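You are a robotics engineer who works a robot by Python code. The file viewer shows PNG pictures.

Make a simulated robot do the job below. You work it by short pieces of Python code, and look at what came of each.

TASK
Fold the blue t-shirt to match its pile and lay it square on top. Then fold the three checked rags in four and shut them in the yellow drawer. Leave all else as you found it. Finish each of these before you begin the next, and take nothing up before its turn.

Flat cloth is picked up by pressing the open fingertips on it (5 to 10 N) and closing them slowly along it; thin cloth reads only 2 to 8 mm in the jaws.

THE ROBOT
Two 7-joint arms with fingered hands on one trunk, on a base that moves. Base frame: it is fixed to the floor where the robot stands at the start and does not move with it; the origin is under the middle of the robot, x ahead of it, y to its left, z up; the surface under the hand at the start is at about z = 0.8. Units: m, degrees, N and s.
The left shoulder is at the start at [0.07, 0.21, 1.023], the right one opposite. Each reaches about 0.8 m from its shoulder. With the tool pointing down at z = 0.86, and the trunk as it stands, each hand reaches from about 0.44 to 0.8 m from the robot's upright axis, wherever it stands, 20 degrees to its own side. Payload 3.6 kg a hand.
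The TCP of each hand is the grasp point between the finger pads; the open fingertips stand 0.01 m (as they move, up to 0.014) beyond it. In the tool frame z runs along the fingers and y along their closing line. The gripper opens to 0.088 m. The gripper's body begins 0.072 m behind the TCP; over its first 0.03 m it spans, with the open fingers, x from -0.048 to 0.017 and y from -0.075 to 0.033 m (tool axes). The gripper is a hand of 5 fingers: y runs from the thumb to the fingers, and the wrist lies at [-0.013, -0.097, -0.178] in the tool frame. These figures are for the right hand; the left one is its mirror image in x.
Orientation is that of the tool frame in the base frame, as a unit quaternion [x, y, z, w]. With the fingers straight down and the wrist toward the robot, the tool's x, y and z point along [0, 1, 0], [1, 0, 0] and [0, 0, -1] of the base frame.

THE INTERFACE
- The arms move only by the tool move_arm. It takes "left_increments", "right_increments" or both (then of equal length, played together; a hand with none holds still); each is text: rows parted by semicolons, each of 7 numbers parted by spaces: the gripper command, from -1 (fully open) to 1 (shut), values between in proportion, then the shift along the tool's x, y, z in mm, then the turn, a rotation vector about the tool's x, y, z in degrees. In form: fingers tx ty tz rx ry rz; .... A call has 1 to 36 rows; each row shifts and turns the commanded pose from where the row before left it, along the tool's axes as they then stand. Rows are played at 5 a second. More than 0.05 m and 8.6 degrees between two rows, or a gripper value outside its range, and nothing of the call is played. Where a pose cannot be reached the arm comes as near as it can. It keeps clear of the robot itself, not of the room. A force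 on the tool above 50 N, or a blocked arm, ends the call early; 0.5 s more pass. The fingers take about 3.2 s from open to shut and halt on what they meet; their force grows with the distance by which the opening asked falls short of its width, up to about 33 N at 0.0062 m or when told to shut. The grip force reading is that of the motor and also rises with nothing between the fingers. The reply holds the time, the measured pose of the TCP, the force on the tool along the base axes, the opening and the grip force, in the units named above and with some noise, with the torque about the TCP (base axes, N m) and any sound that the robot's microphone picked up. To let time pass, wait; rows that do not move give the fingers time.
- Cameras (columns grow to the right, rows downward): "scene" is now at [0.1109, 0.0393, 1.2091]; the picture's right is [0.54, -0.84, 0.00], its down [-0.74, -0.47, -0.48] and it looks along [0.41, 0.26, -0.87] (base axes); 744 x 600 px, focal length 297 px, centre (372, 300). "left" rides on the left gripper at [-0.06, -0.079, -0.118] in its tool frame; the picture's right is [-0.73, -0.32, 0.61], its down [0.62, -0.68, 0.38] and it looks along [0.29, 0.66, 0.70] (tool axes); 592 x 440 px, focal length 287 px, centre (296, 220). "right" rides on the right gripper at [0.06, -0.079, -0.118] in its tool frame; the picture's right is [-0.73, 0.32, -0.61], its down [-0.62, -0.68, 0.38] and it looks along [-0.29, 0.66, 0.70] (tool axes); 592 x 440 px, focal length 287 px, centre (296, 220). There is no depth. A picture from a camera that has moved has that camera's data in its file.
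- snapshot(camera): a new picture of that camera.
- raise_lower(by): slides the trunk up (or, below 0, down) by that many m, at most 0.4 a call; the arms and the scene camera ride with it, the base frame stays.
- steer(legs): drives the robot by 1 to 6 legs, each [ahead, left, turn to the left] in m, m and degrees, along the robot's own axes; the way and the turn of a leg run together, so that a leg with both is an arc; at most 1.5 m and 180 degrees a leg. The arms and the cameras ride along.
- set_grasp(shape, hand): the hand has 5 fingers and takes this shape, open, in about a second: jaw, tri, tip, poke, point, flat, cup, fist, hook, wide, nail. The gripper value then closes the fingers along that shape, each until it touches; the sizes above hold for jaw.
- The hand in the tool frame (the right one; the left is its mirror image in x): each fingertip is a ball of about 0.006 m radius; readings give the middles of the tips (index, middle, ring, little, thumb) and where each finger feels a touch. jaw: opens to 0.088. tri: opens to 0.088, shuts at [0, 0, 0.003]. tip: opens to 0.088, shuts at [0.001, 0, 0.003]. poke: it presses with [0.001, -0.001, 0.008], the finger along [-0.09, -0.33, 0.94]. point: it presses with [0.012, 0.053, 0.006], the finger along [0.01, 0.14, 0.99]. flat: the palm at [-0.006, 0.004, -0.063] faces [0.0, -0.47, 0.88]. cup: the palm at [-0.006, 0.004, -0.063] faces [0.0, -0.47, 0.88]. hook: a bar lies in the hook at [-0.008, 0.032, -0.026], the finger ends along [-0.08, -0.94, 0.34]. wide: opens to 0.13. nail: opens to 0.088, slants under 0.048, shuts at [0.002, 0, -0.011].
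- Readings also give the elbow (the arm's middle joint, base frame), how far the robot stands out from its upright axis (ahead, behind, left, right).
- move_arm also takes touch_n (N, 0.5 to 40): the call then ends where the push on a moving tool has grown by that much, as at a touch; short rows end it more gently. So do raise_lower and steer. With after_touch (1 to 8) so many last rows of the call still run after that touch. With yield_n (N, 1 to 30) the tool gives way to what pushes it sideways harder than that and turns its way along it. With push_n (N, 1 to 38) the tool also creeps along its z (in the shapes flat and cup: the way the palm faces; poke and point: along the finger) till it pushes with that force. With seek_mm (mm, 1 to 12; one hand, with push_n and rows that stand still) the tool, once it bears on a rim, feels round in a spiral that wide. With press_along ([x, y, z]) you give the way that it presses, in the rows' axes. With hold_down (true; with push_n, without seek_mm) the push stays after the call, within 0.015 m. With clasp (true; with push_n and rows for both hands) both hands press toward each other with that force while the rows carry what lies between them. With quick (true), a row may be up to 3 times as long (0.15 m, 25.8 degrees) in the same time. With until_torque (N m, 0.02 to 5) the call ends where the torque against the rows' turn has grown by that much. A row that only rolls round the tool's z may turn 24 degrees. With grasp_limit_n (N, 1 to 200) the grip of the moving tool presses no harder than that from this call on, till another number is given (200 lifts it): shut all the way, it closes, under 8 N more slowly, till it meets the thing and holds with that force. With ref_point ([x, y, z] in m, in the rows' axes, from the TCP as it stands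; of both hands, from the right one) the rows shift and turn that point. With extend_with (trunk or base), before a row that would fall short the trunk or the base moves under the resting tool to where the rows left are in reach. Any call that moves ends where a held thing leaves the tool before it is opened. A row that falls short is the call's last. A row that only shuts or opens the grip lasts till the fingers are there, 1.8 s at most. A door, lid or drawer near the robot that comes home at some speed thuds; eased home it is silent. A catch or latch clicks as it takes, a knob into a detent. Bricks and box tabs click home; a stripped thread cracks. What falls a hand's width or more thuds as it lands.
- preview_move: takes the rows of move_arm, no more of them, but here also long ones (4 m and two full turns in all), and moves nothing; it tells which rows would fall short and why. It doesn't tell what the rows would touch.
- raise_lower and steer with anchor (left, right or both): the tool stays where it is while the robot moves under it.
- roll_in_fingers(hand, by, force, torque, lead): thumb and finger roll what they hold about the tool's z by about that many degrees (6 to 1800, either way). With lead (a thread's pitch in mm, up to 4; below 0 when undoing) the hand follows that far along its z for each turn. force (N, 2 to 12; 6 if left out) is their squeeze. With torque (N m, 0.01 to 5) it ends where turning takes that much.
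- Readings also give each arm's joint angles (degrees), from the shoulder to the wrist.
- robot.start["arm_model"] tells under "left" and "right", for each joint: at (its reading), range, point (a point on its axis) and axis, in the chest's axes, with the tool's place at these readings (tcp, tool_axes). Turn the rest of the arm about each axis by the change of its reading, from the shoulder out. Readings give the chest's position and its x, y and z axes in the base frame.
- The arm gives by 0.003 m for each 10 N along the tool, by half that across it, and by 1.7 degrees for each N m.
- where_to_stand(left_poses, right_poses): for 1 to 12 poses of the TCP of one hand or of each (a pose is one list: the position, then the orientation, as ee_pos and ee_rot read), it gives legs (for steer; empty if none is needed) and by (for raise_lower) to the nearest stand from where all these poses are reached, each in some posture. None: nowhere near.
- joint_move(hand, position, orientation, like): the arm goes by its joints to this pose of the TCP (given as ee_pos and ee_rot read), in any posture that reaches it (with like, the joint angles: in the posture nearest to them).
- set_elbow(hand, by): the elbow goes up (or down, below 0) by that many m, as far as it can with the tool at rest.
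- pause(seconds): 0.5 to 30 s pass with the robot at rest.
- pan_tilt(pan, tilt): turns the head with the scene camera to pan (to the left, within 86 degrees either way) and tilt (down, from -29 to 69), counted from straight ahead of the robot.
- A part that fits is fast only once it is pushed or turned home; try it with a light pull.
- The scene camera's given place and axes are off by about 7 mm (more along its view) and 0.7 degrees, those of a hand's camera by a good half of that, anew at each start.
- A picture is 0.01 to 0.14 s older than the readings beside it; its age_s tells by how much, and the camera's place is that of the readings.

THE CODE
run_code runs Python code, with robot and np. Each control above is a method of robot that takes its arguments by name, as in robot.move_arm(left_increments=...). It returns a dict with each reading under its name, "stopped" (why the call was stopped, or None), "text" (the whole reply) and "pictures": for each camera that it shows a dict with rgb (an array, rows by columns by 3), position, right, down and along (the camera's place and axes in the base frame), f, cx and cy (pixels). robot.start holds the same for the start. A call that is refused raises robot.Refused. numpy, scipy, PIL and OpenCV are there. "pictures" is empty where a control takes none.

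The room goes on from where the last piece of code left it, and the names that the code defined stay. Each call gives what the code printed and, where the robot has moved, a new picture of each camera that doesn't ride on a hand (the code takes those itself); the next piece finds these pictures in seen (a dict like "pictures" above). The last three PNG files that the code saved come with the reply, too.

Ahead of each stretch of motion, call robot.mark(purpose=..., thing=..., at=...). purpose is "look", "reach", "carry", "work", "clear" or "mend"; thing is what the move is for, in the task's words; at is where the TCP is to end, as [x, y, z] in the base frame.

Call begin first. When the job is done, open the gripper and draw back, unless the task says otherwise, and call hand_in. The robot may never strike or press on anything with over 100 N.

Request:
begin()

```text
The code runs in /workdir/runs/start0.
time: 0.0
left_ee_pos: [0.338, 0.457, 0.8642]
left_ee_rot: [0.708, 0.706, -0.001, 0.001]
left_contact_force: [0.0, 0.0, 0.0]
left_wrist_torque: [0.0, 0.0, 0.0]
left_width: 0.0876
left_finger_force: 0.1
left_shape: jaw
left_fingertips: [[-0.0052, 0.0485, 0.0021], [0.0087, 0.0497, 0.0031], [0.0234, 0.0498, 0.0], [0.0357, 0.0483, -0.0171], [-0.0003, -0.0494, 0.0011]]
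left_joint angles: [-56.0, 59.4, 73.4, 129.2, 78.8, -74.2, 9.9]
left_elbow: [-0.035, 0.489, 0.942]
right_ee_pos: [0.5681, 0.0082, 0.9122]
right_ee_rot: [0.707, 0.707, -0.001, 0.0]
right_contact_force: [0.0, 0.0, 0.0]
right_wrist_torque: [0.0, 0.0, 0.0]
right_width: 0.0876
right_finger_force: 0.0
right_shape: jaw
right_fingertips: [[0.005, 0.0483, 0.0021], [-0.0085, 0.0506, 0.0038], [-0.023, 0.0497, 0.0001], [-0.0357, 0.0487, -0.0159], [0.0, -0.0495, 0.0012]]
right_joint angles: [114.4, 16.0, -108.7, 93.1, -104.2, 69.0, -98.3]
right_elbow: [0.349, -0.268, 1.14]
trunk travel left (down, up): [-0.559, 0.381]
robot x, y, heading: [0.004, -0.001, -0.0]
stands out: [0.63, 0.27, 0.55, 0.33]
chest position: [0.002, 0.0015, 1.0231]
chest axes: [[1.0, -0.0001, -0.0019], [0.0001, 1.0, -0.0015], [0.0019, 0.0015, 1.0]]
head pan, tilt: [32.7, 60.9]
at 0 s; pictures: scene
```

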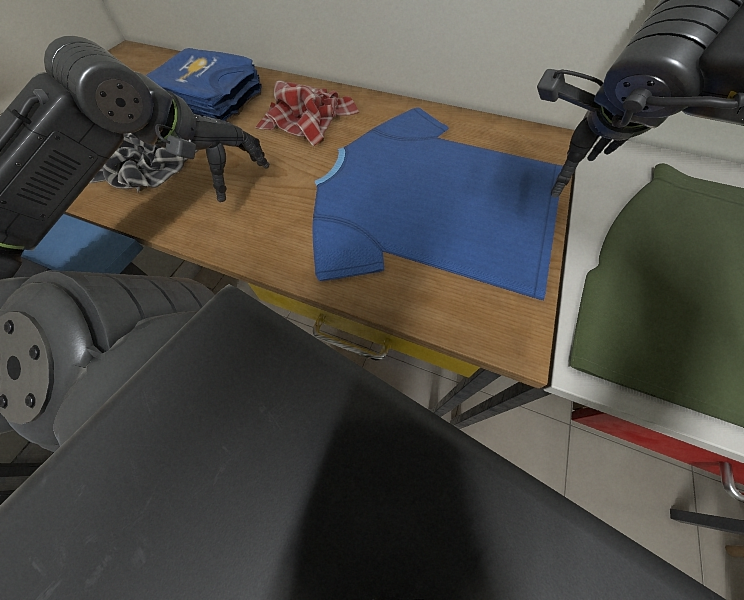

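```python
import numpy as np, json
from PIL import Image
print(robot.start.keys())
print(robot.start['arm_model'])
for k,v in robot.start['pictures'].items():
    print(k,{a:b for a,b in v.items() if a!='rgb'})
def save(p,name,s=2,box=None):
    im=Image.fromarray(np.array(p['rgb']).astype(np.uint8))
    if box: im=im.crop(box)
    im=im.resize((int(im.width*s),int(im.height*s)),Image.LANCZOS); im.save(name)
P0=robot.start['pictures']['scene']
save(P0,'s0.png',2)
for c in ['left','right']:
    r=robot.snapshot(camera=c); save(r['pictures'][c],c+'.png',2)
    print({a:b for a,b in r['pictures'][c].items() if a!='rgb'})
```

```text
dict_keys(['stopped', 'text', 'time', 'left_ee_pos', 'left_ee_rot', 'left_contact_force', 'left_wrist_torque', 'left_width', 'left_finger_force', 'left_shape', 'left_fingertips', 'left_joint angles', 'left_elbow', 'right_ee_pos', 'right_ee_rot', 'right_contact_force', 'right_wrist_torque', 'right_width', 'right_finger_force', 'right_shape', 'right_fingertips', 'right_joint angles', 'right_elbow', 'trunk travel left (down, up)', 'robot x, y, heading', 'stands out', 'chest position', 'chest axes', 'head pan, tilt', 'pictures', 'arm_model'])
{'left': {'at': [-55.98, 59.4, 73.4, 129.24, 78.82, -74.2, 9.88], 'range': [[-66.0, 170.0], [-23.0, 147.0], [-147.0, 147.0], [2.0, 144.0], [-164.0, 164.0], [-81.0, 81.0], [-172.0, 172.0]], 'point': [[0.068, 0.1408, 0.0005], [0.068, 0.2087, 0.0006], [0.0293, 0.288, -0.0256], [-0.0367, 0.4871, -0.08], [0.055, 0.4999, -0.0491], [0.2371, 0.4668, 0.0214], [0.2704, 0.4668, -0.0224]], 'axis': [[0.0, -1.0, -0.0015], [0.5611, 0.0013, -0.8277], [0.4213, -0.8612, 0.2843], [0.3342, -0.144, -0.9314], [-0.9195, 0.1673, -0.3558], [-0.1383, -0.9848, -0.1056], [-0.6044, -0.0005, 0.7966]], 'slides': [False, False, False, False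, False, False, False], 'tcp': [0.3346, 0.4544, -0.1562], 'tool_axes': [[0.0016, 1.0, 0.0019], [1.0, -0.0017, 0.0033], [0.0033, 0.0019, -1.0]]}, 'right': {'at': [114.41, 15.99, -108.71, 93.05, -104.2, 68.97, -98.27], 'range': [[-66.0, 170.0], [-23.0, 147.0], [-147.0, 147.0], [2.0, 144.0], [-164.0, 164.0], [-81.0, 81.0], [-172.0, 172.0]], 'point': [[0.068, -0.1439, 0.0001], [0.068, -0.2118, 0.0], [0.1485, -0.2372, 0.0366], [0.3471, -0.27, 0.1169], [0.4033, -0.1905, 0.1093], [0.4673, -0.0075, 0.069], [0.5005, -0.0074, 0.0252]], 'axis': [[0.0, -1.0, -0.0015], [0.4149, 0.0014, -0.9099], [0.8747, -0.2761, 0.3985], [-0.3126, 0.307, 0.8989], [0.3234, 0.9242, -0.2032], [-0.7891, 0.1449, -0.5969], [0.6035, 0.0017, -0.7974]], 'slides': [False, False, False, False, False, False, False], 'tcp': [0.5646, 0.0055, -0.1086], 'tool_axes': [[-0.0002, 1.0, 0.002], [1.0, 0.0002, 0.0021], [0.0021, 0.002, -1.0]]}}
scene {'position': array([0.1109, 0.0393, 1.2091]), 'right': array([ 5.397e-01, -8.419e-01,  2.000e-04]), 'down': array([-0.7364, -0.4722, -0.4844]), 'along': array([ 0.408 ,  0.2613, -0.8748]), 'f': 296.7, 'cx': 372.0, 'cy': 300.0, 'age_s': 0.036}
right {'position': array([0.4896, 0.0687, 1.0294]), 'right': array([ 0.3235, -0.7247,  0.6084]), 'down': array([-0.6814, -0.6245, -0.3818]), 'along': array([ 0.6566, -0.291 , -0.6958]), 'f': 287.0, 'cx': 296.0, 'cy': 220.0, 'age_s': 0.048}
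left {'position': array([0.2589, 0.3974, 0.9814]), 'right': array([-0.3236, -0.7266, -0.606 ]), 'down': array([-0.6799,  0.624 , -0.3851]), 'along': array([ 0.658 ,  0.2875, -0.696 ]), 'f': 287.0, 'cx': 296.0, 'cy': 220.0, 'age_s': 0.042}
{'position': array([0.2589, 0.3974, 0.9814]), 'right': array([-0.3236, -0.7266, -0.606 ]), 'down': array([-0.6799,  0.624 , -0.3851]), 'along': array([ 0.658 ,  0.2875, -0.696 ]), 'f': 287.0, 'cx': 296.0, 'cy': 220.0, 'age_s': 0.042}
{'position': array([0.4896, 0.0687, 1.0294]), 'right': array([ 0.3235, -0.7247,  0.6084]), 'down': array([-0.6814, -0.6245, -0.3818]), 'along': array([ 0.6566, -0.291 , -0.6958]), 'f': 287.0, 'cx': 296.0, 'cy': 220.0, 'age_s': 0.048}
at 0 s; pictures: s0.png, left.png, right.png
```

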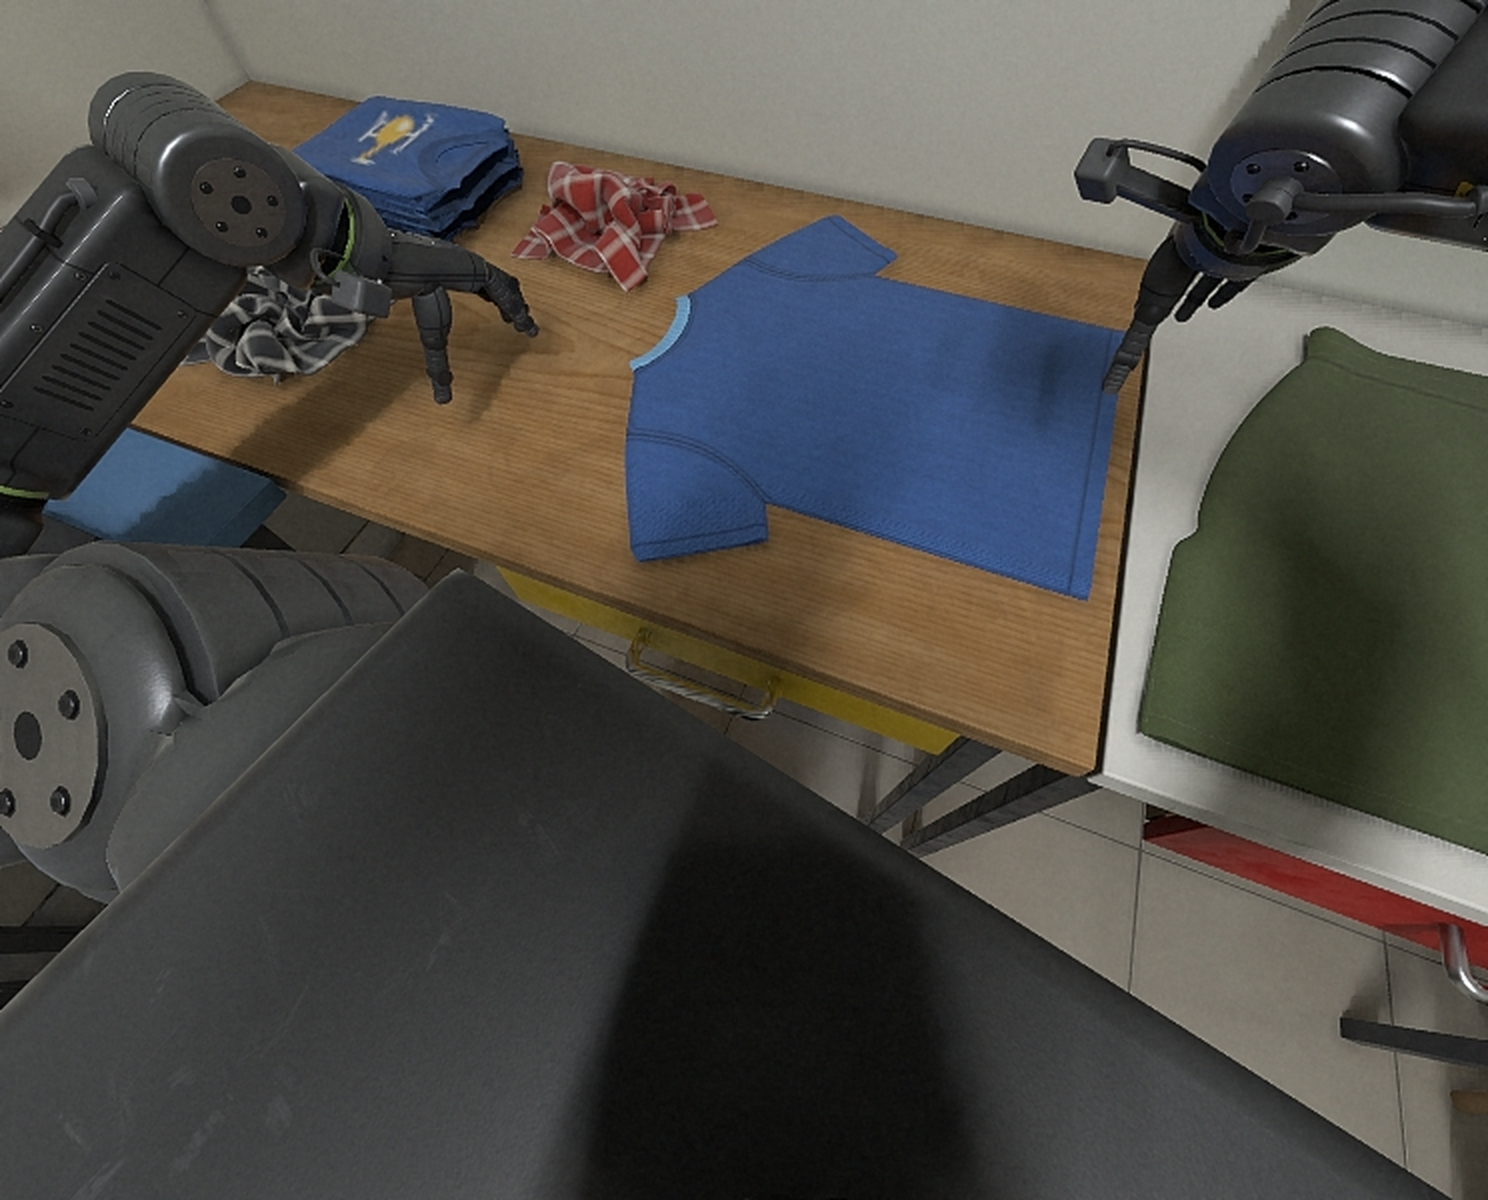

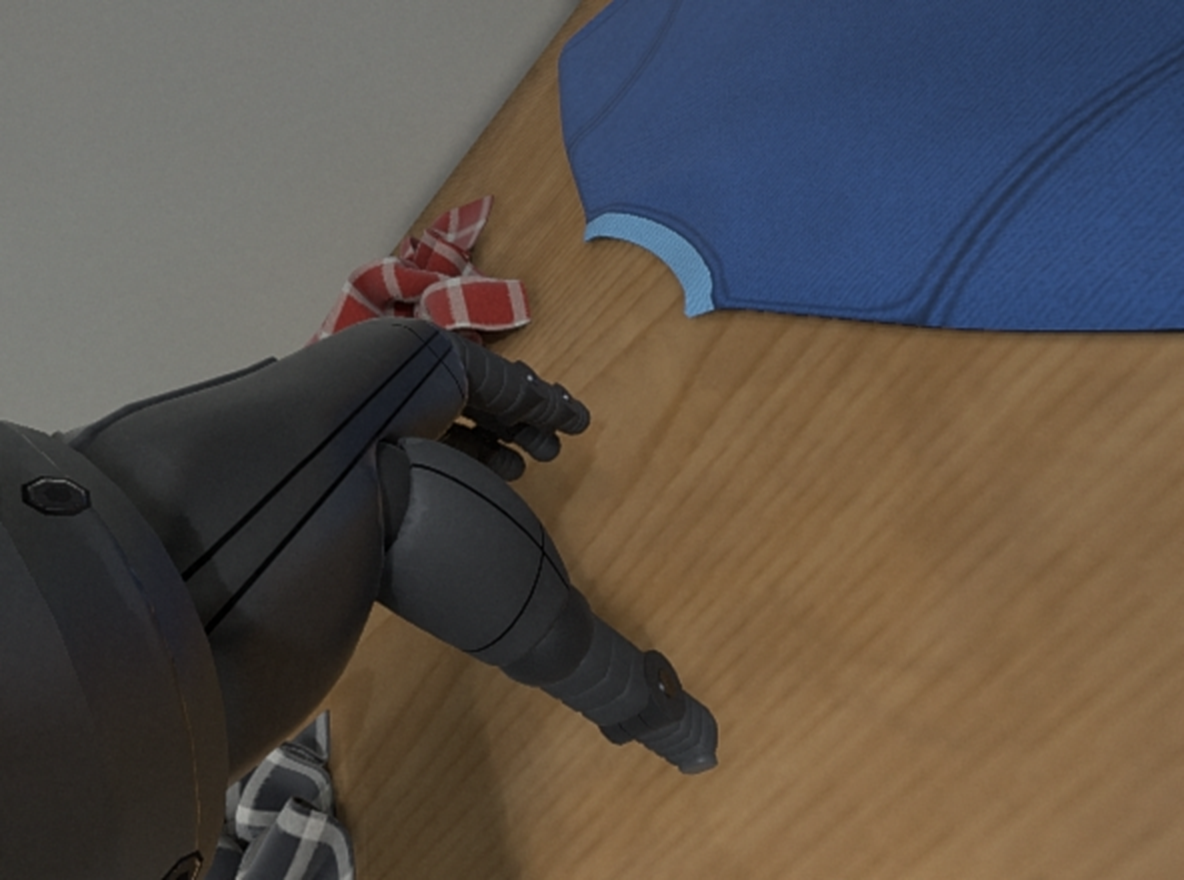

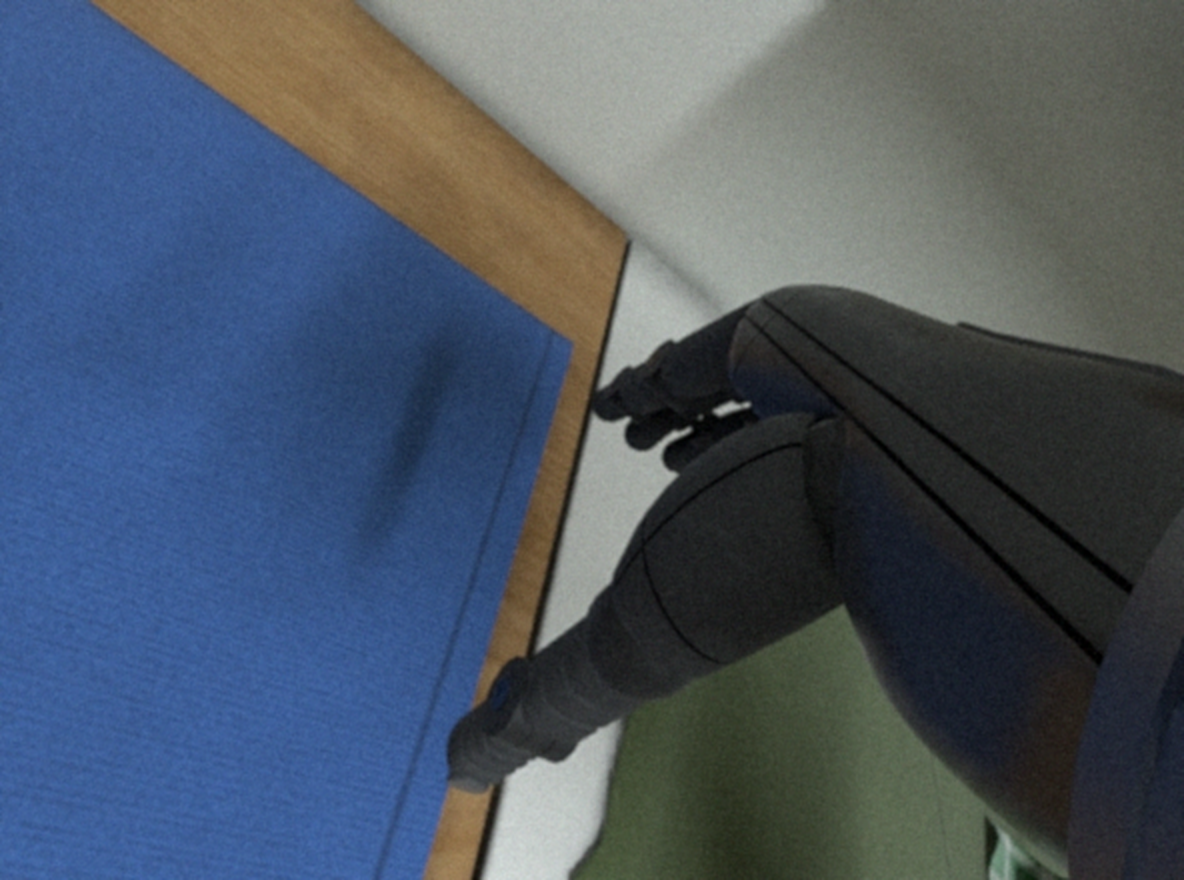

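```python
import cv2
from scipy.spatial.transform import Rotation as R
from PIL import ImageDraw
def ray(p,u,v):
    return np.array(p['along'])+np.array(p['right'])*(u-p['cx'])/p['f']+np.array(p['down'])*(v-p['cy'])/p['f']
def hit(p,u,v,z=0.8):
    d=ray(p,u,v); o=np.array(p['position']); return o+d*(z-o[2])/d[2]
def proj(p,X):
    X=np.array(X,float)-np.array(p['position']); 
    w=X@np.array(p['along'])
    return np.stack([p['cx']+p['f']*(X@np.array(p['right']))/w, p['cy']+p['f']*(X@np.array(p['down']))/w],-1),w
def ortho(p,name,x0,x1,y0,y1,z=0.8,res=1000,grid=0.05,marks=(),lab=True):
    # picture: up = +x, left = +y
    H=int((x1-x0)*res); W=int((y1-y0)*res)
    xs=x1-(np.arange(H)+.5)/res; ys=y1-(np.arange(W)+.5)/res
    X=np.stack([np.repeat(xs[:,None],W,1),np.repeat(ys[None],H,0),np.full((H,W),z)],-1)
    uv,w=proj(p,X); uv[w<=0]=-10
    im=cv2.remap(np.array(p['rgb']).astype(np.uint8),(uv[...,0]-.5).astype(np.float32),(uv[...,1]-.5).astype(np.float32),cv2.INTER_CUBIC)
    I=Image.fromarray(im); 
    if name:
        I2=I.copy(); d=ImageDraw.Draw(I2,'RGBA')
        if grid:
            for x in np.arange(np.ceil(x0/grid)*grid,x1,grid):
                r=(x1-x)*res; d.line([(0,r),(W,r)],fill=(255,255,255,55)); d.text((2,r),'%.2f'%x,fill=(255,255,0,255))
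            for y in np.arange(np.ceil(y0/grid)*grid,y1,grid):
                c=(y1-y)*res; d.line([(c,0),(c,H)],fill=(255,255,255,55)); d.text((c+2,2),'%.2f'%y,fill=(255,255,0,255))
        for m in marks:
            c=(y1-m[1])*res; r=(x1-m[0])*res; d.ellipse([c-4,r-4,c+4,r+4],outline=(0,255,0,255),width=2)
        I2.save(name)
    return im
ortho(P0,'o0.png',0.1,0.95,-0.5,1.3,res=800)
robot.mark(purpose='look',thing='pile and checked rags',at=[0.338,0.457,0.864])
r=robot.pan_tilt(pan=-30,tilt=50); PR=r['pictures']['scene'] if r['pictures'] else robot.snapshot(camera='scene')['pictures']['scene']
save(PR,'sR.png',2)
print(r['text'])
```

```text
time: 1.7
left_ee_pos: [0.338, 0.4573, 0.8642]
left_ee_rot: [0.708, 0.706, -0.001, 0.0]
left_contact_force: [0.0, 0.1, 0.0]
left_wrist_torque: [-0.01, 0.0, -0.01]
left_width: 0.0876
left_finger_force: 0.0
left_shape: jaw
left_fingertips: [[-0.0052, 0.0485, 0.0021], [0.0087, 0.0497, 0.0031], [0.0234, 0.0498, 0.0], [0.0357, 0.0483, -0.0171], [-0.0003, -0.0494, 0.0011]]
left_joint angles: [-56.0, 59.5, 73.4, 129.1, 78.9, -74.2, 9.8]
left_elbow: [-0.035, 0.489, 0.943]
right_ee_pos: [0.5682, 0.0086, 0.9125]
right_ee_rot: [0.707, 0.707, -0.002, -0.001]
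right_contact_force: [0.0, 0.1, -0.2]
right_wrist_torque: [-0.02, -0.01, 0.0]
right_width: 0.0876
right_finger_force: 0.0
right_shape: jaw
right_fingertips: [[0.005, 0.0483, 0.0021], [-0.0085, 0.0506, 0.0038], [-0.023, 0.0497, 0.0001], [-0.0357, 0.0487, -0.0159], [0.0, -0.0495, 0.0012]]
right_joint angles: [114.4, 15.9, -108.7, 92.9, -104.1, 69.1, -98.4]
right_elbow: [0.349, -0.268, 1.14]
trunk travel left (down, up): [-0.559, 0.381]
robot x, y, heading: [0.004, -0.001, -0.0]
stands out: [0.63, 0.27, 0.55, 0.33]
chest position: [0.002, 0.0015, 1.0231]
chest axes: [[1.0, -0.0001, -0.0019], [0.0001, 1.0, -0.0015], [0.0019, 0.0015, 1.0]]
head pan, tilt: [-30.0, 50.1]
at 2 s; pictures: scene, o0.png, sR.png
```

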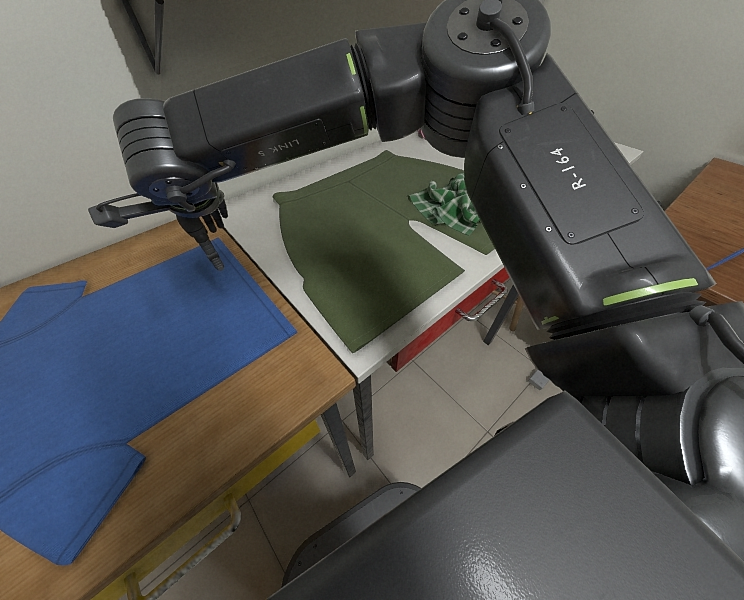

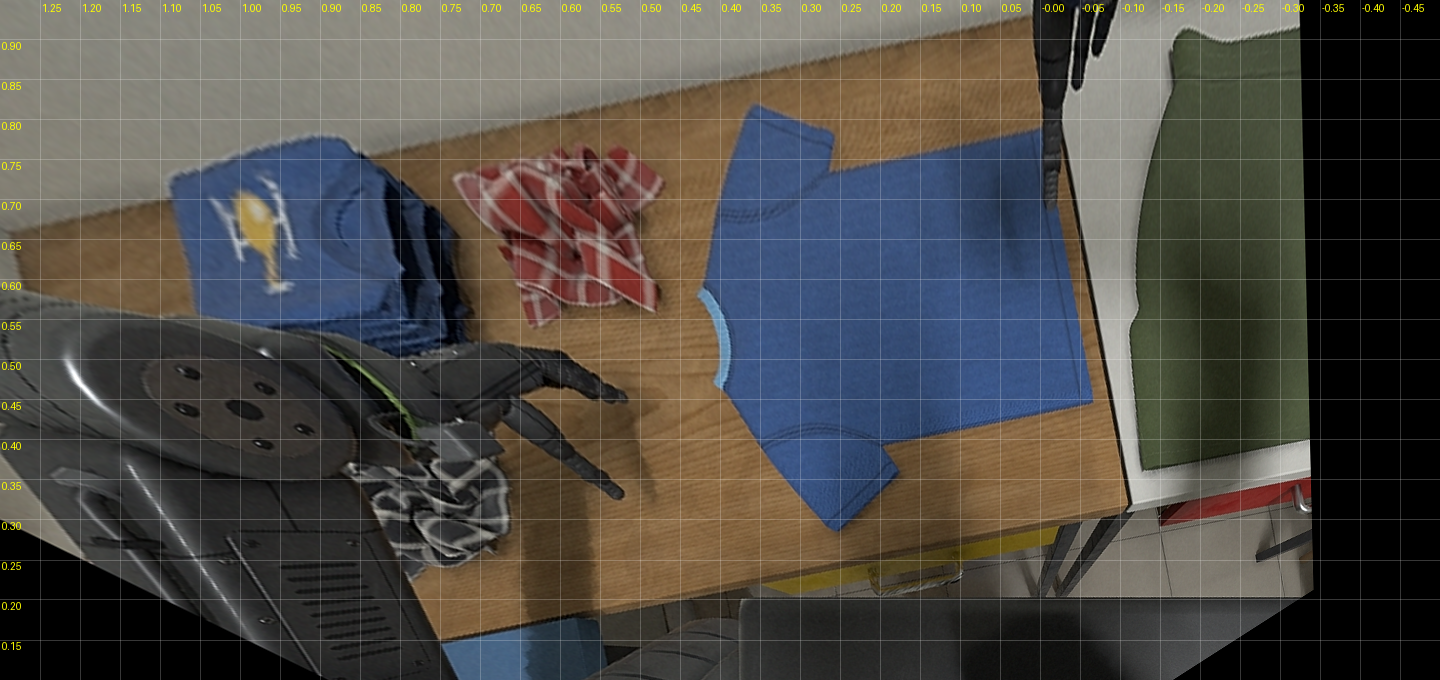

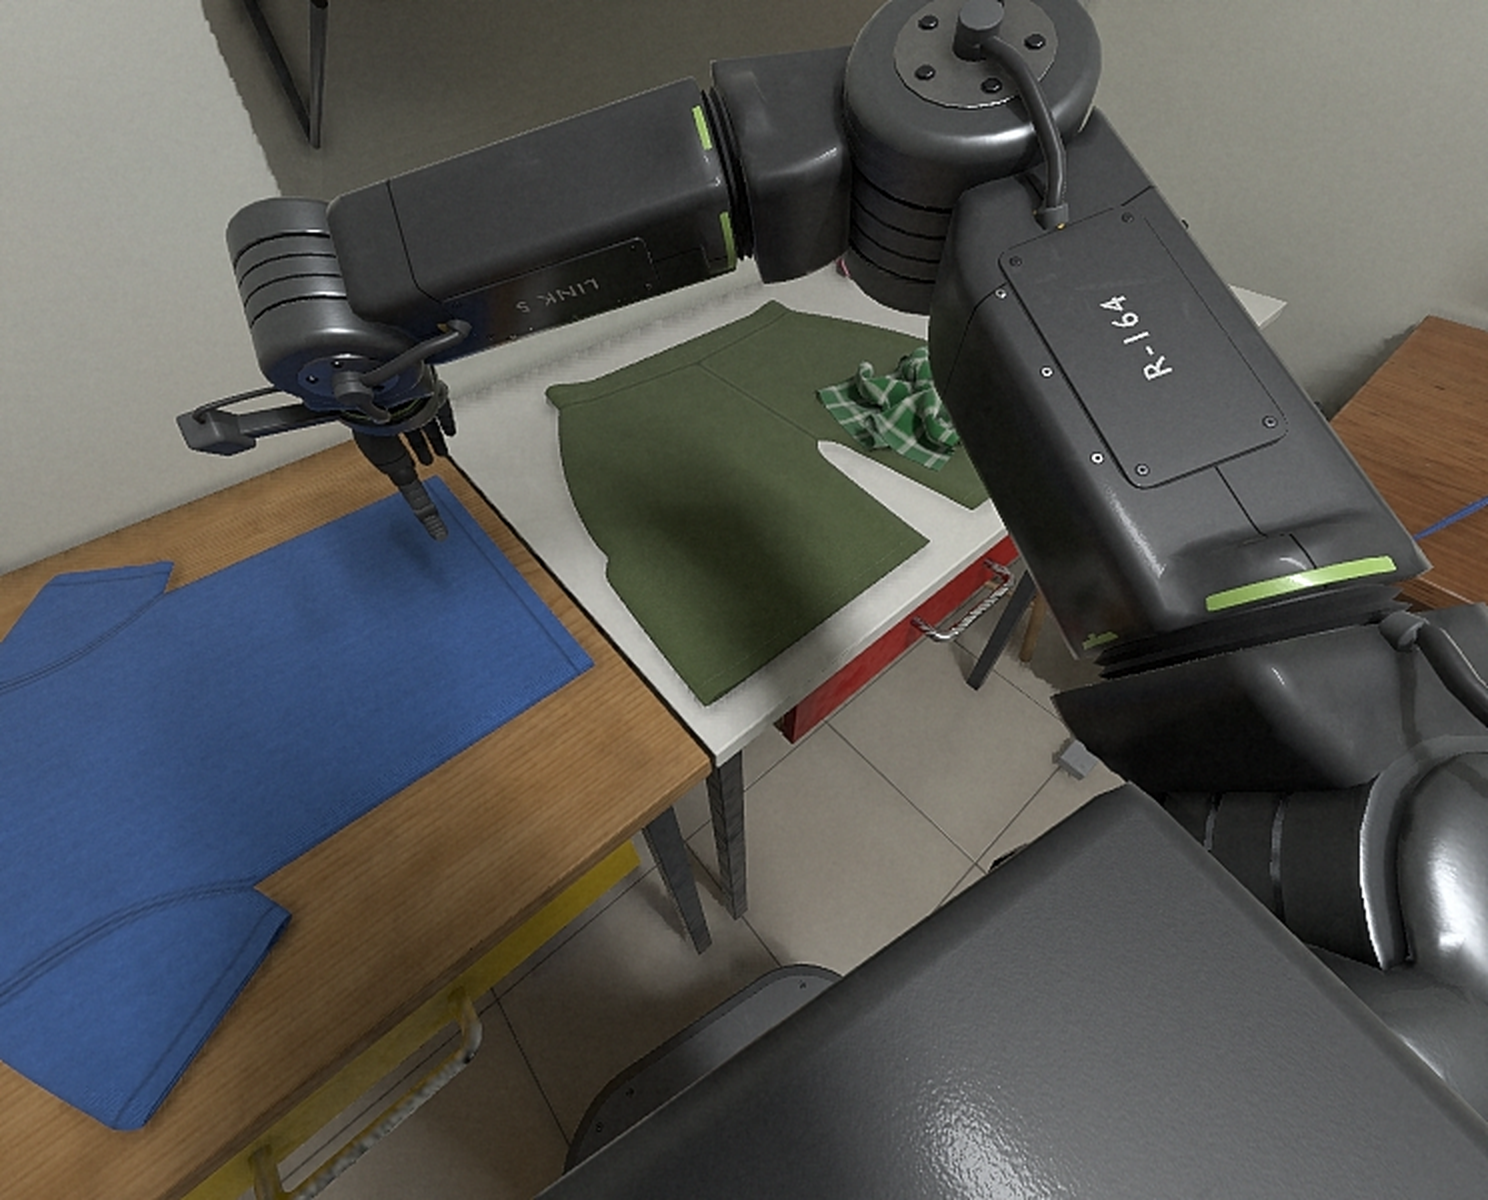

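```python
PL_=robot.snapshot(camera='left')['pictures']['left']; PRh=robot.snapshot(camera='right')['pictures']['right']
def tri(obs):
    A=np.zeros((3,3));b=np.zeros(3)
    for p,u,v in obs:
        d=ray(p,u,v); d/=np.linalg.norm(d); M=np.eye(3)-np.outer(d,d); A+=M; b+=M@np.array(p['position'])
    X=np.linalg.solve(A,b)
    return X,[np.round(proj(p,X)[0]-[u,v],1) for p,u,v in obs]
print(tri([(P0,683/2,296/2),(PL_,585/2,238/2)]))
print(tri([(P0,632/2,368/2),(PL_,689/2,318/2)]))
print(tri([(PR,437/2,477/2),(PRh,573/2,345/2)]))
print(tri([(P0,628/2,291/2),(PL_,529/2,324/2)]))
print(tri([(P0,718/2,224/2),(PL_,493/2,196/2)]))
print(PR['position'],P0['position'])
save(P0,'z1.png',7,(130,30,290,140))
ortho(PR,'o1.png',0.2,1.3,-1.1,0.4,res=900)
```

```text
(array([0.59062045, 0.4279186 , 0.78685808]), [array([0.1, 4.1]), array([-5.7, -3.5])])
(array([0.46940621, 0.40735664, 0.78712864]), [array([-0.5,  2.8]), array([-4.4, -3.7])])
(array([ 0.81147769, -0.00253161,  0.75834777]), [array([-0.3,  2.1]), array([ 3.3, -1. ])])
(array([0.56853746, 0.48874012, 0.78418484]), [array([0.3, 3.8]), array([-5.3, -2.9])])
(array([0.72473266, 0.46896298, 0.79052937]), [array([0.6, 3.9]), array([-4.9, -2.2])])
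[ 0.1235 -0.0393  1.2235] [0.1109 0.0393 1.2091]
at 2 s; pictures: z1.png, o1.png
```

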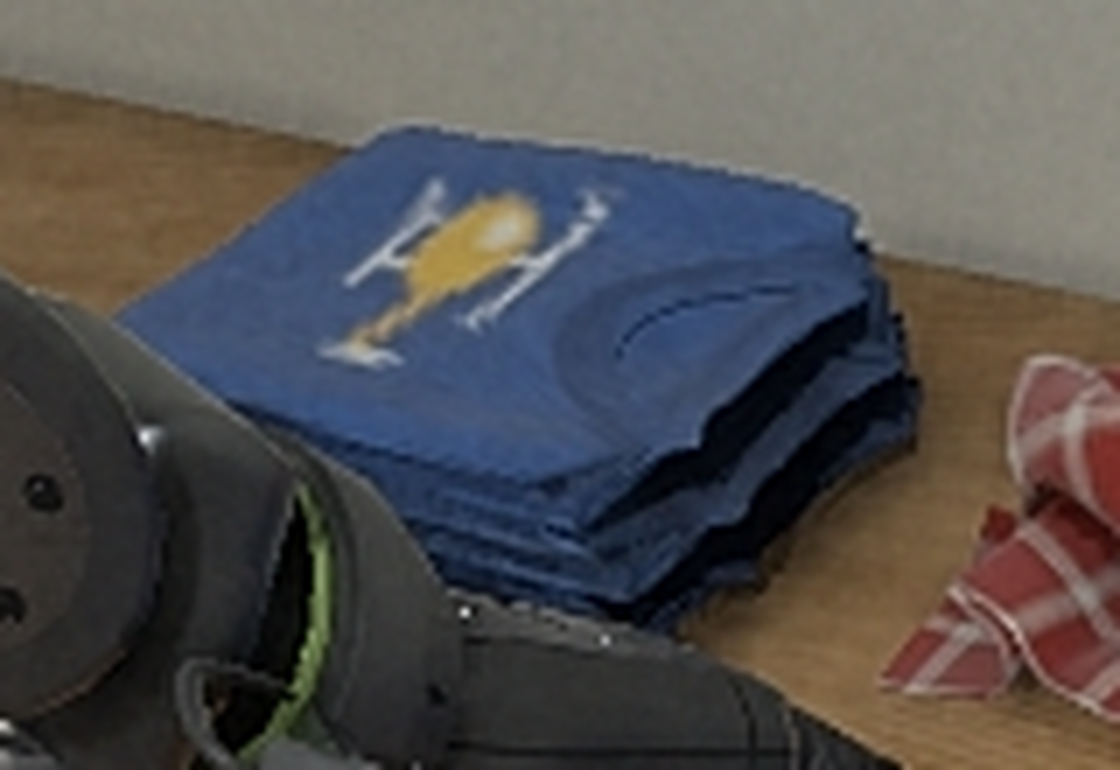

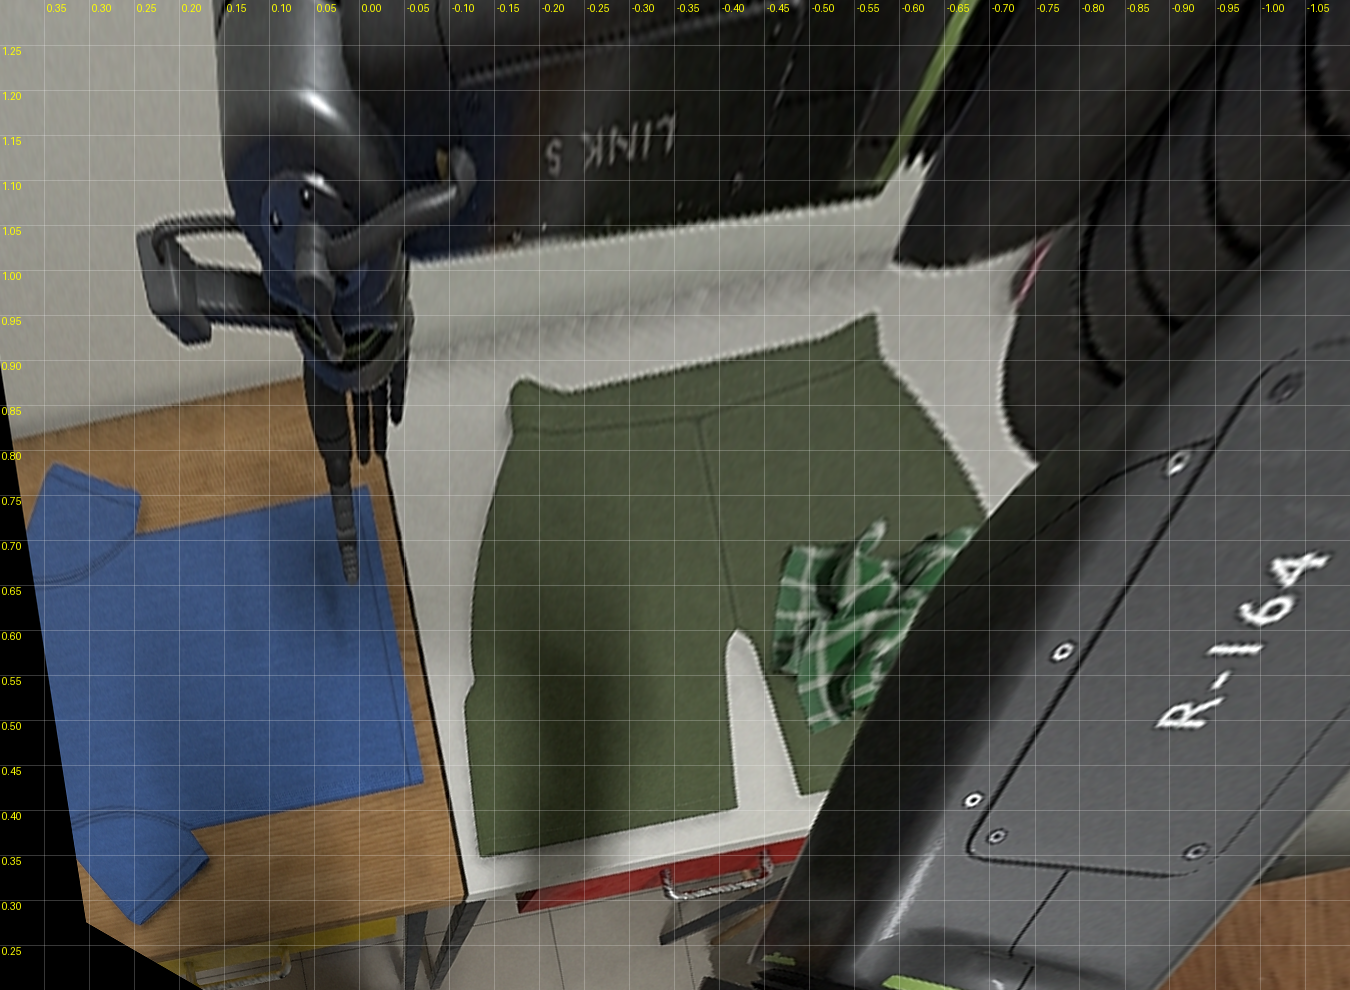

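```python
from scipy.optimize import least_squares
AM=robot.start['arm_model']
def rotm(a,t):
    a=np.array(a,float); a/=np.linalg.norm(a); K=np.array([[0,-a[2],a[1]],[a[2],0,-a[0]],[-a[1],a[0],0]])
    return np.eye(3)+np.sin(t)*K+(1-np.cos(t))*K@K
def fk(h,q,full=False):
    m=AM[h]; Rm=np.eye(3); t=np.zeros(3); pts=[]; axs=[]
    for i in range(7):
        p=np.array(m['point'][i]); pts.append(Rm@p+t); axs.append(Rm@np.array(m['axis'][i]))
        Ri=rotm(m['axis'][i],np.radians(q[i]-m['at'][i]))
        t=t+Rm@(p-Ri@p); Rm=Rm@Ri
    pos=Rm@np.array(m['tcp'])+t; Rt=Rm@np.array(m['tool_axes']).T
    return (pos,Rt,np.array(pts),np.array(axs)) if full else (pos,Rt)
def ik(h,pos,Rt,q0,it=60,mid=0.0):
    rg=np.array(AM[h]['range']); q=np.array(q0,float)
    for k in range(it):
        p,Rc,pts,axs=fk(h,q,True)
        e=np.r_[pos-p,0.3*R.from_matrix(Rt@Rc.T).as_rotvec()]
        J=np.vstack([np.cross(axs,p-pts).T,0.3*axs.T])
        Jp=J.T@np.linalg.inv(J@J.T+1e-4*np.eye(6))
        c=(q-rg.mean(1))/(np.diff(rg,axis=1)[:,0]/2)
        dq=Jp@e+(np.eye(7)-Jp@J)@(-0.15*c**5)*(k<it-10)
        dq*=min(1,0.3/max(1e-9,np.abs(dq).max()))
        q=np.clip(q+np.degrees(dq),rg[:,0],rg[:,1])
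    p,Rc=fk(h,q); err=np.linalg.norm(np.r_[pos-p,0.3*R.from_matrix(Rt@Rc.T).as_rotvec()])
    return q,err,np.min(np.minimum(q-rg[:,0],rg[:,1]-q))
def Rdown(yaw=0,pitch=0,roll=0):
    # yaw: heading of tool y (thumb->fingers); pitch>0 tips the fingers toward +y tool (forward); roll about tool y
    R0=np.array([[0,1,0],[1,0,0],[0,0,-1.]]).T
    return R.from_euler('z',yaw,degrees=True).as_matrix()@R0@R.from_euler('x',-pitch,degrees=True).as_matrix()@R.from_euler('y',roll,degrees=True).as_matrix()
print(Rdown(0,20))
for up in [0,0.15,0.25]:
    print('up',up)
    for yaw in [-30,0,45,90]:
        s=''
        for x in np.arange(0.25,0.86,0.05):
            best=None
            for q0 in [AM['right']['at'],[20,40,-30,90,-30,20,0]]:
                q,e,mg=ik('right',np.array([x,-0.2,0.81-1.023-up]),Rdown(yaw),q0,it=40)
                if e<0.003 and (best is None or mg>best): best=mg
            s+=' %.2f:%3s'%(x,'--' if best is None else int(best))
        print(yaw,s)
```

```text
[[ 0.          0.93969262  0.34202014]
 [ 1.          0.          0.        ]
 [ 0.          0.34202014 -0.93969262]]
up 0
-30  0.25: -- 0.30: -- 0.35: -- 0.40:  1 0.45:  3 0.50:  5 0.55:  8 0.60: 11 0.65: 13 0.70: 16 0.75: 20 0.80: -- 0.85: --
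0  0.25: -- 0.30: -- 0.35: -- 0.40: -- 0.45:  9 0.50: 15 0.55: 19 0.60: 23 0.65: 27 0.70: 30 0.75: 21 0.80: -- 0.85: --
45  0.25: -- 0.30: -- 0.35: -- 0.40:  8 0.45: 19 0.50: 29 0.55: 31 0.60: 32 0.65: 31 0.70: 17 0.75: -- 0.80: -- 0.85: --
90  0.25: -- 0.30:  4 0.35: -- 0.40: 11 0.45: 21 0.50: 26 0.55: 20 0.60: 13 0.65: -- 0.70: -- 0.75: -- 0.80: -- 0.85: --
up 0.15
-30  0.25: -- 0.30: -- 0.35:  0 0.40:  0 0.45:  3 0.50:  8 0.55: 12 0.60: 17 0.65: 22 0.70: 28 0.75: -- 0.80: -- 0.85: --
0  0.25: -- 0.30: -- 0.35:  2 0.40:  3 0.45:  6 0.50: 12 0.55: 18 0.60: 26 0.65: 36 0.70: 37 0.75: -- 0.80: -- 0.85: --
45  0.25: -- 0.30:  4 0.35: 11 0.40: 20 0.45: 30 0.50: 41 0.55: 47 0.60: 47 0.65: 10 0.70: -- 0.75: -- 0.80: -- 0.85: --
90  0.25:  8 0.30: -- 0.35: -- 0.40: 10 0.45: 20 0.50: 28 0.55: 28 0.60: 17 0.65: -- 0.70: -- 0.75: -- 0.80: -- 0.85: --
up 0.25
-30  0.25: 13 0.30: 16 0.35: 13 0.40: 11 0.45: 11 0.50: 11 0.55: 16 0.60: 22 0.65: 30 0.70: -- 0.75: -- 0.80: -- 0.85: --
0  0.25: 12 0.30: 16 0.35: 20 0.40: 19 0.45: 19 0.50: 20 0.55: 23 0.60: 28 0.65: 35 0.70: -- 0.75: -- 0.80: -- 0.85: --
45  0.25: 16 0.30: 21 0.35: 28 0.40: 36 0.45: 45 0.50: 53 0.55:  2 0.60:  8 0.65: 18 0.70: -- 0.75: -- 0.80: -- 0.85: --
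90  0.25: -- 0.30: -- 0.35:  2 0.40: 15 0.45: 27 0.50: 36 0.55: 26 0.60: -- 0.65: -- 0.70: -- 0.75: -- 0.80: -- 0.85: --
at 2 s; pictures: none, as the robot has not moved
```

```python
PR2=robot.snapshot(camera='scene')['pictures']['scene']
print(np.abs(PR2['rgb'].astype(int)-PR['rgb']).mean())
robot.mark(purpose='look',thing='pile and the floor beside the table',at=[0.338,0.457,0.864])
r=robot.pan_tilt(pan=75,tilt=50); PL2=robot.snapshot(camera='scene')['pictures']['scene']
save(PL2,'sL.png',2)
```

```text
1.7524089008363202
at 4 s; pictures: scene, sL.png
```

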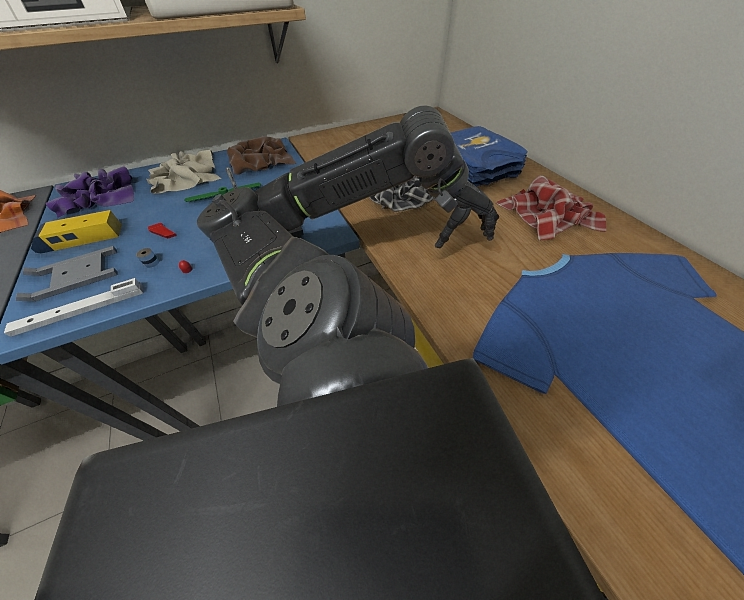

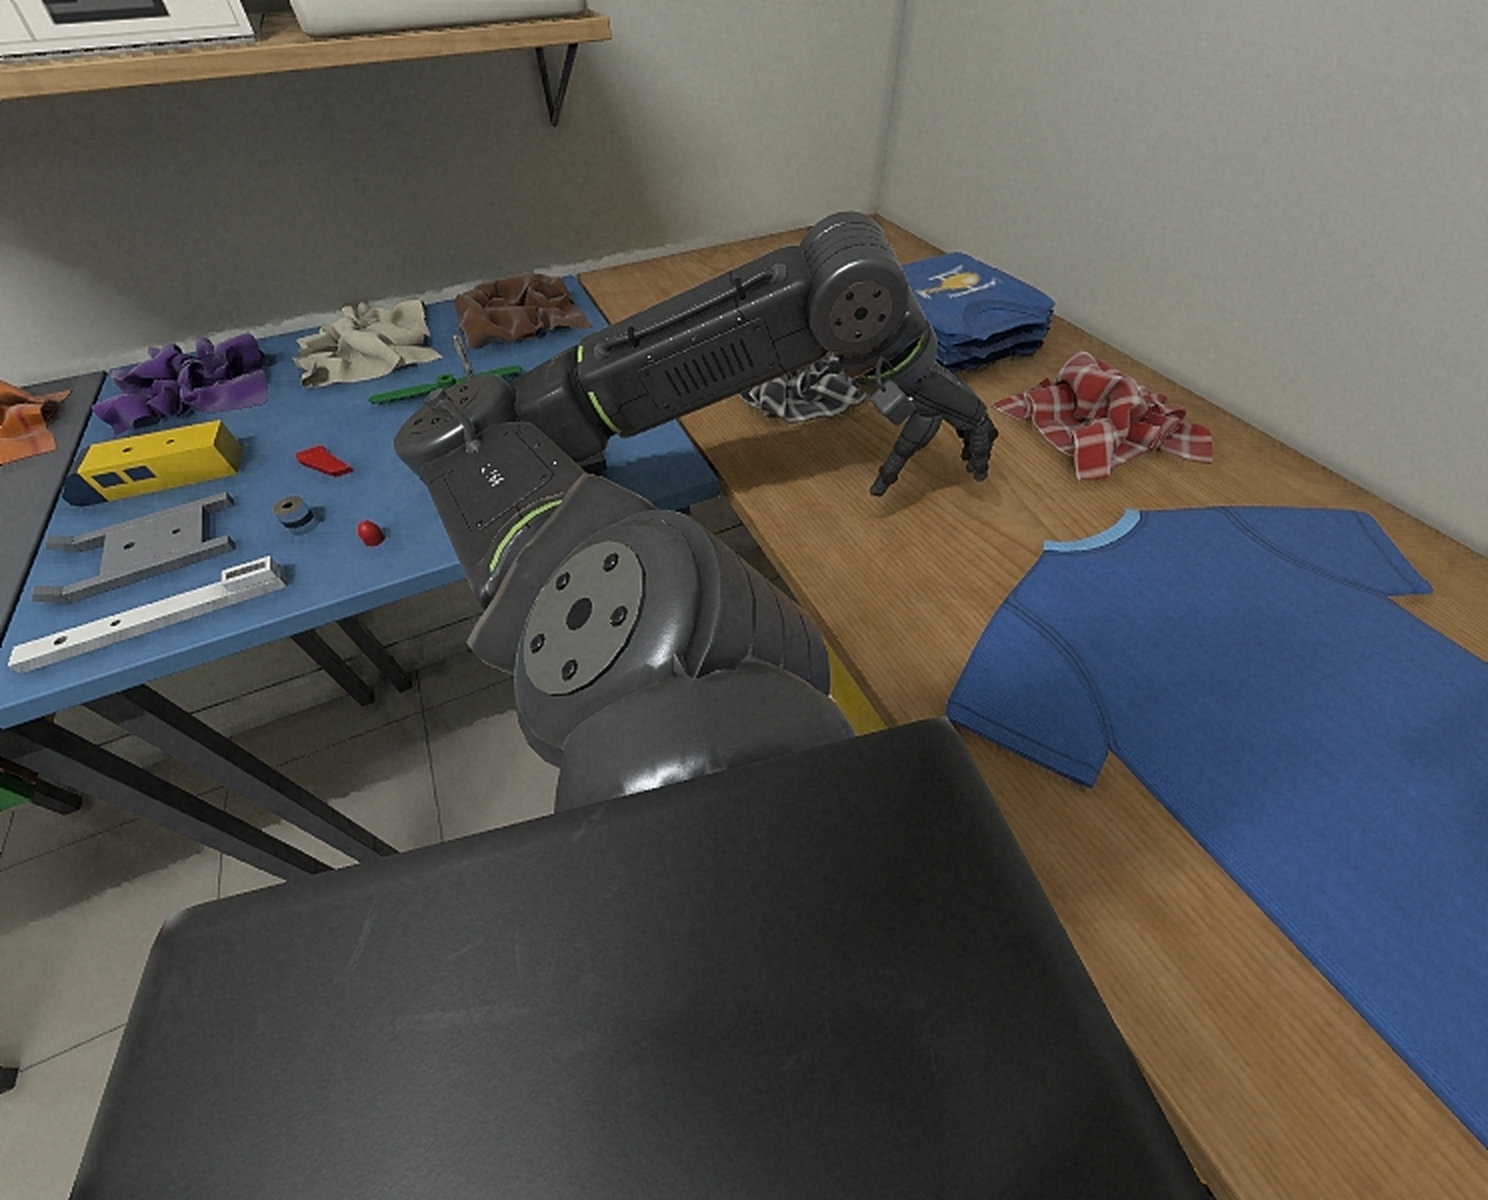

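```python
def zoom(p,box,s,name=None,step=10):
    im=Image.fromarray(np.array(p['rgb']).astype(np.uint8)).crop(box)
    im=im.resize((int(im.width*s),int(im.height*s)),Image.BICUBIC)
    d=ImageDraw.Draw(im,'RGBA')
    if step:
        for u in range((box[0]//step+1)*step,box[2],step):
            d.line([((u-box[0])*s,0),((u-box[0])*s,6)],fill=(255,255,0,255)); d.text(((u-box[0])*s+2,6),str(u),fill=(255,255,0,255))
        for v in range((box[1]//step+1)*step,box[3],step):
            d.line([(0,(v-box[1])*s),(6,(v-box[1])*s)],fill=(255,255,0,255)); d.text((8,(v-box[1])*s-4),str(v),fill=(255,255,0,255))
    if name: im.save(name)
    return im
zoom(PL2,(0,110,330,240),4.5,'z1.png',20)
zoom(PL2,(420,110,620,260),6,'z2.png')
ortho(PL2,'o1.png',-0.6,1.0,0.0,1.5,res=800,grid=0.1)
print(hit(PR,395,485,0.15),hit(PR,395,485,0.3),hit(PR,290,580,0.2))
```

```text
[ 0.21622501 -0.17780106  0.15      ] [ 0.20326855 -0.15844833  0.3       ] [0.1716233  0.16819665 0.2       ]
at 4 s; pictures: z1.png, z2.png, o1.png
```

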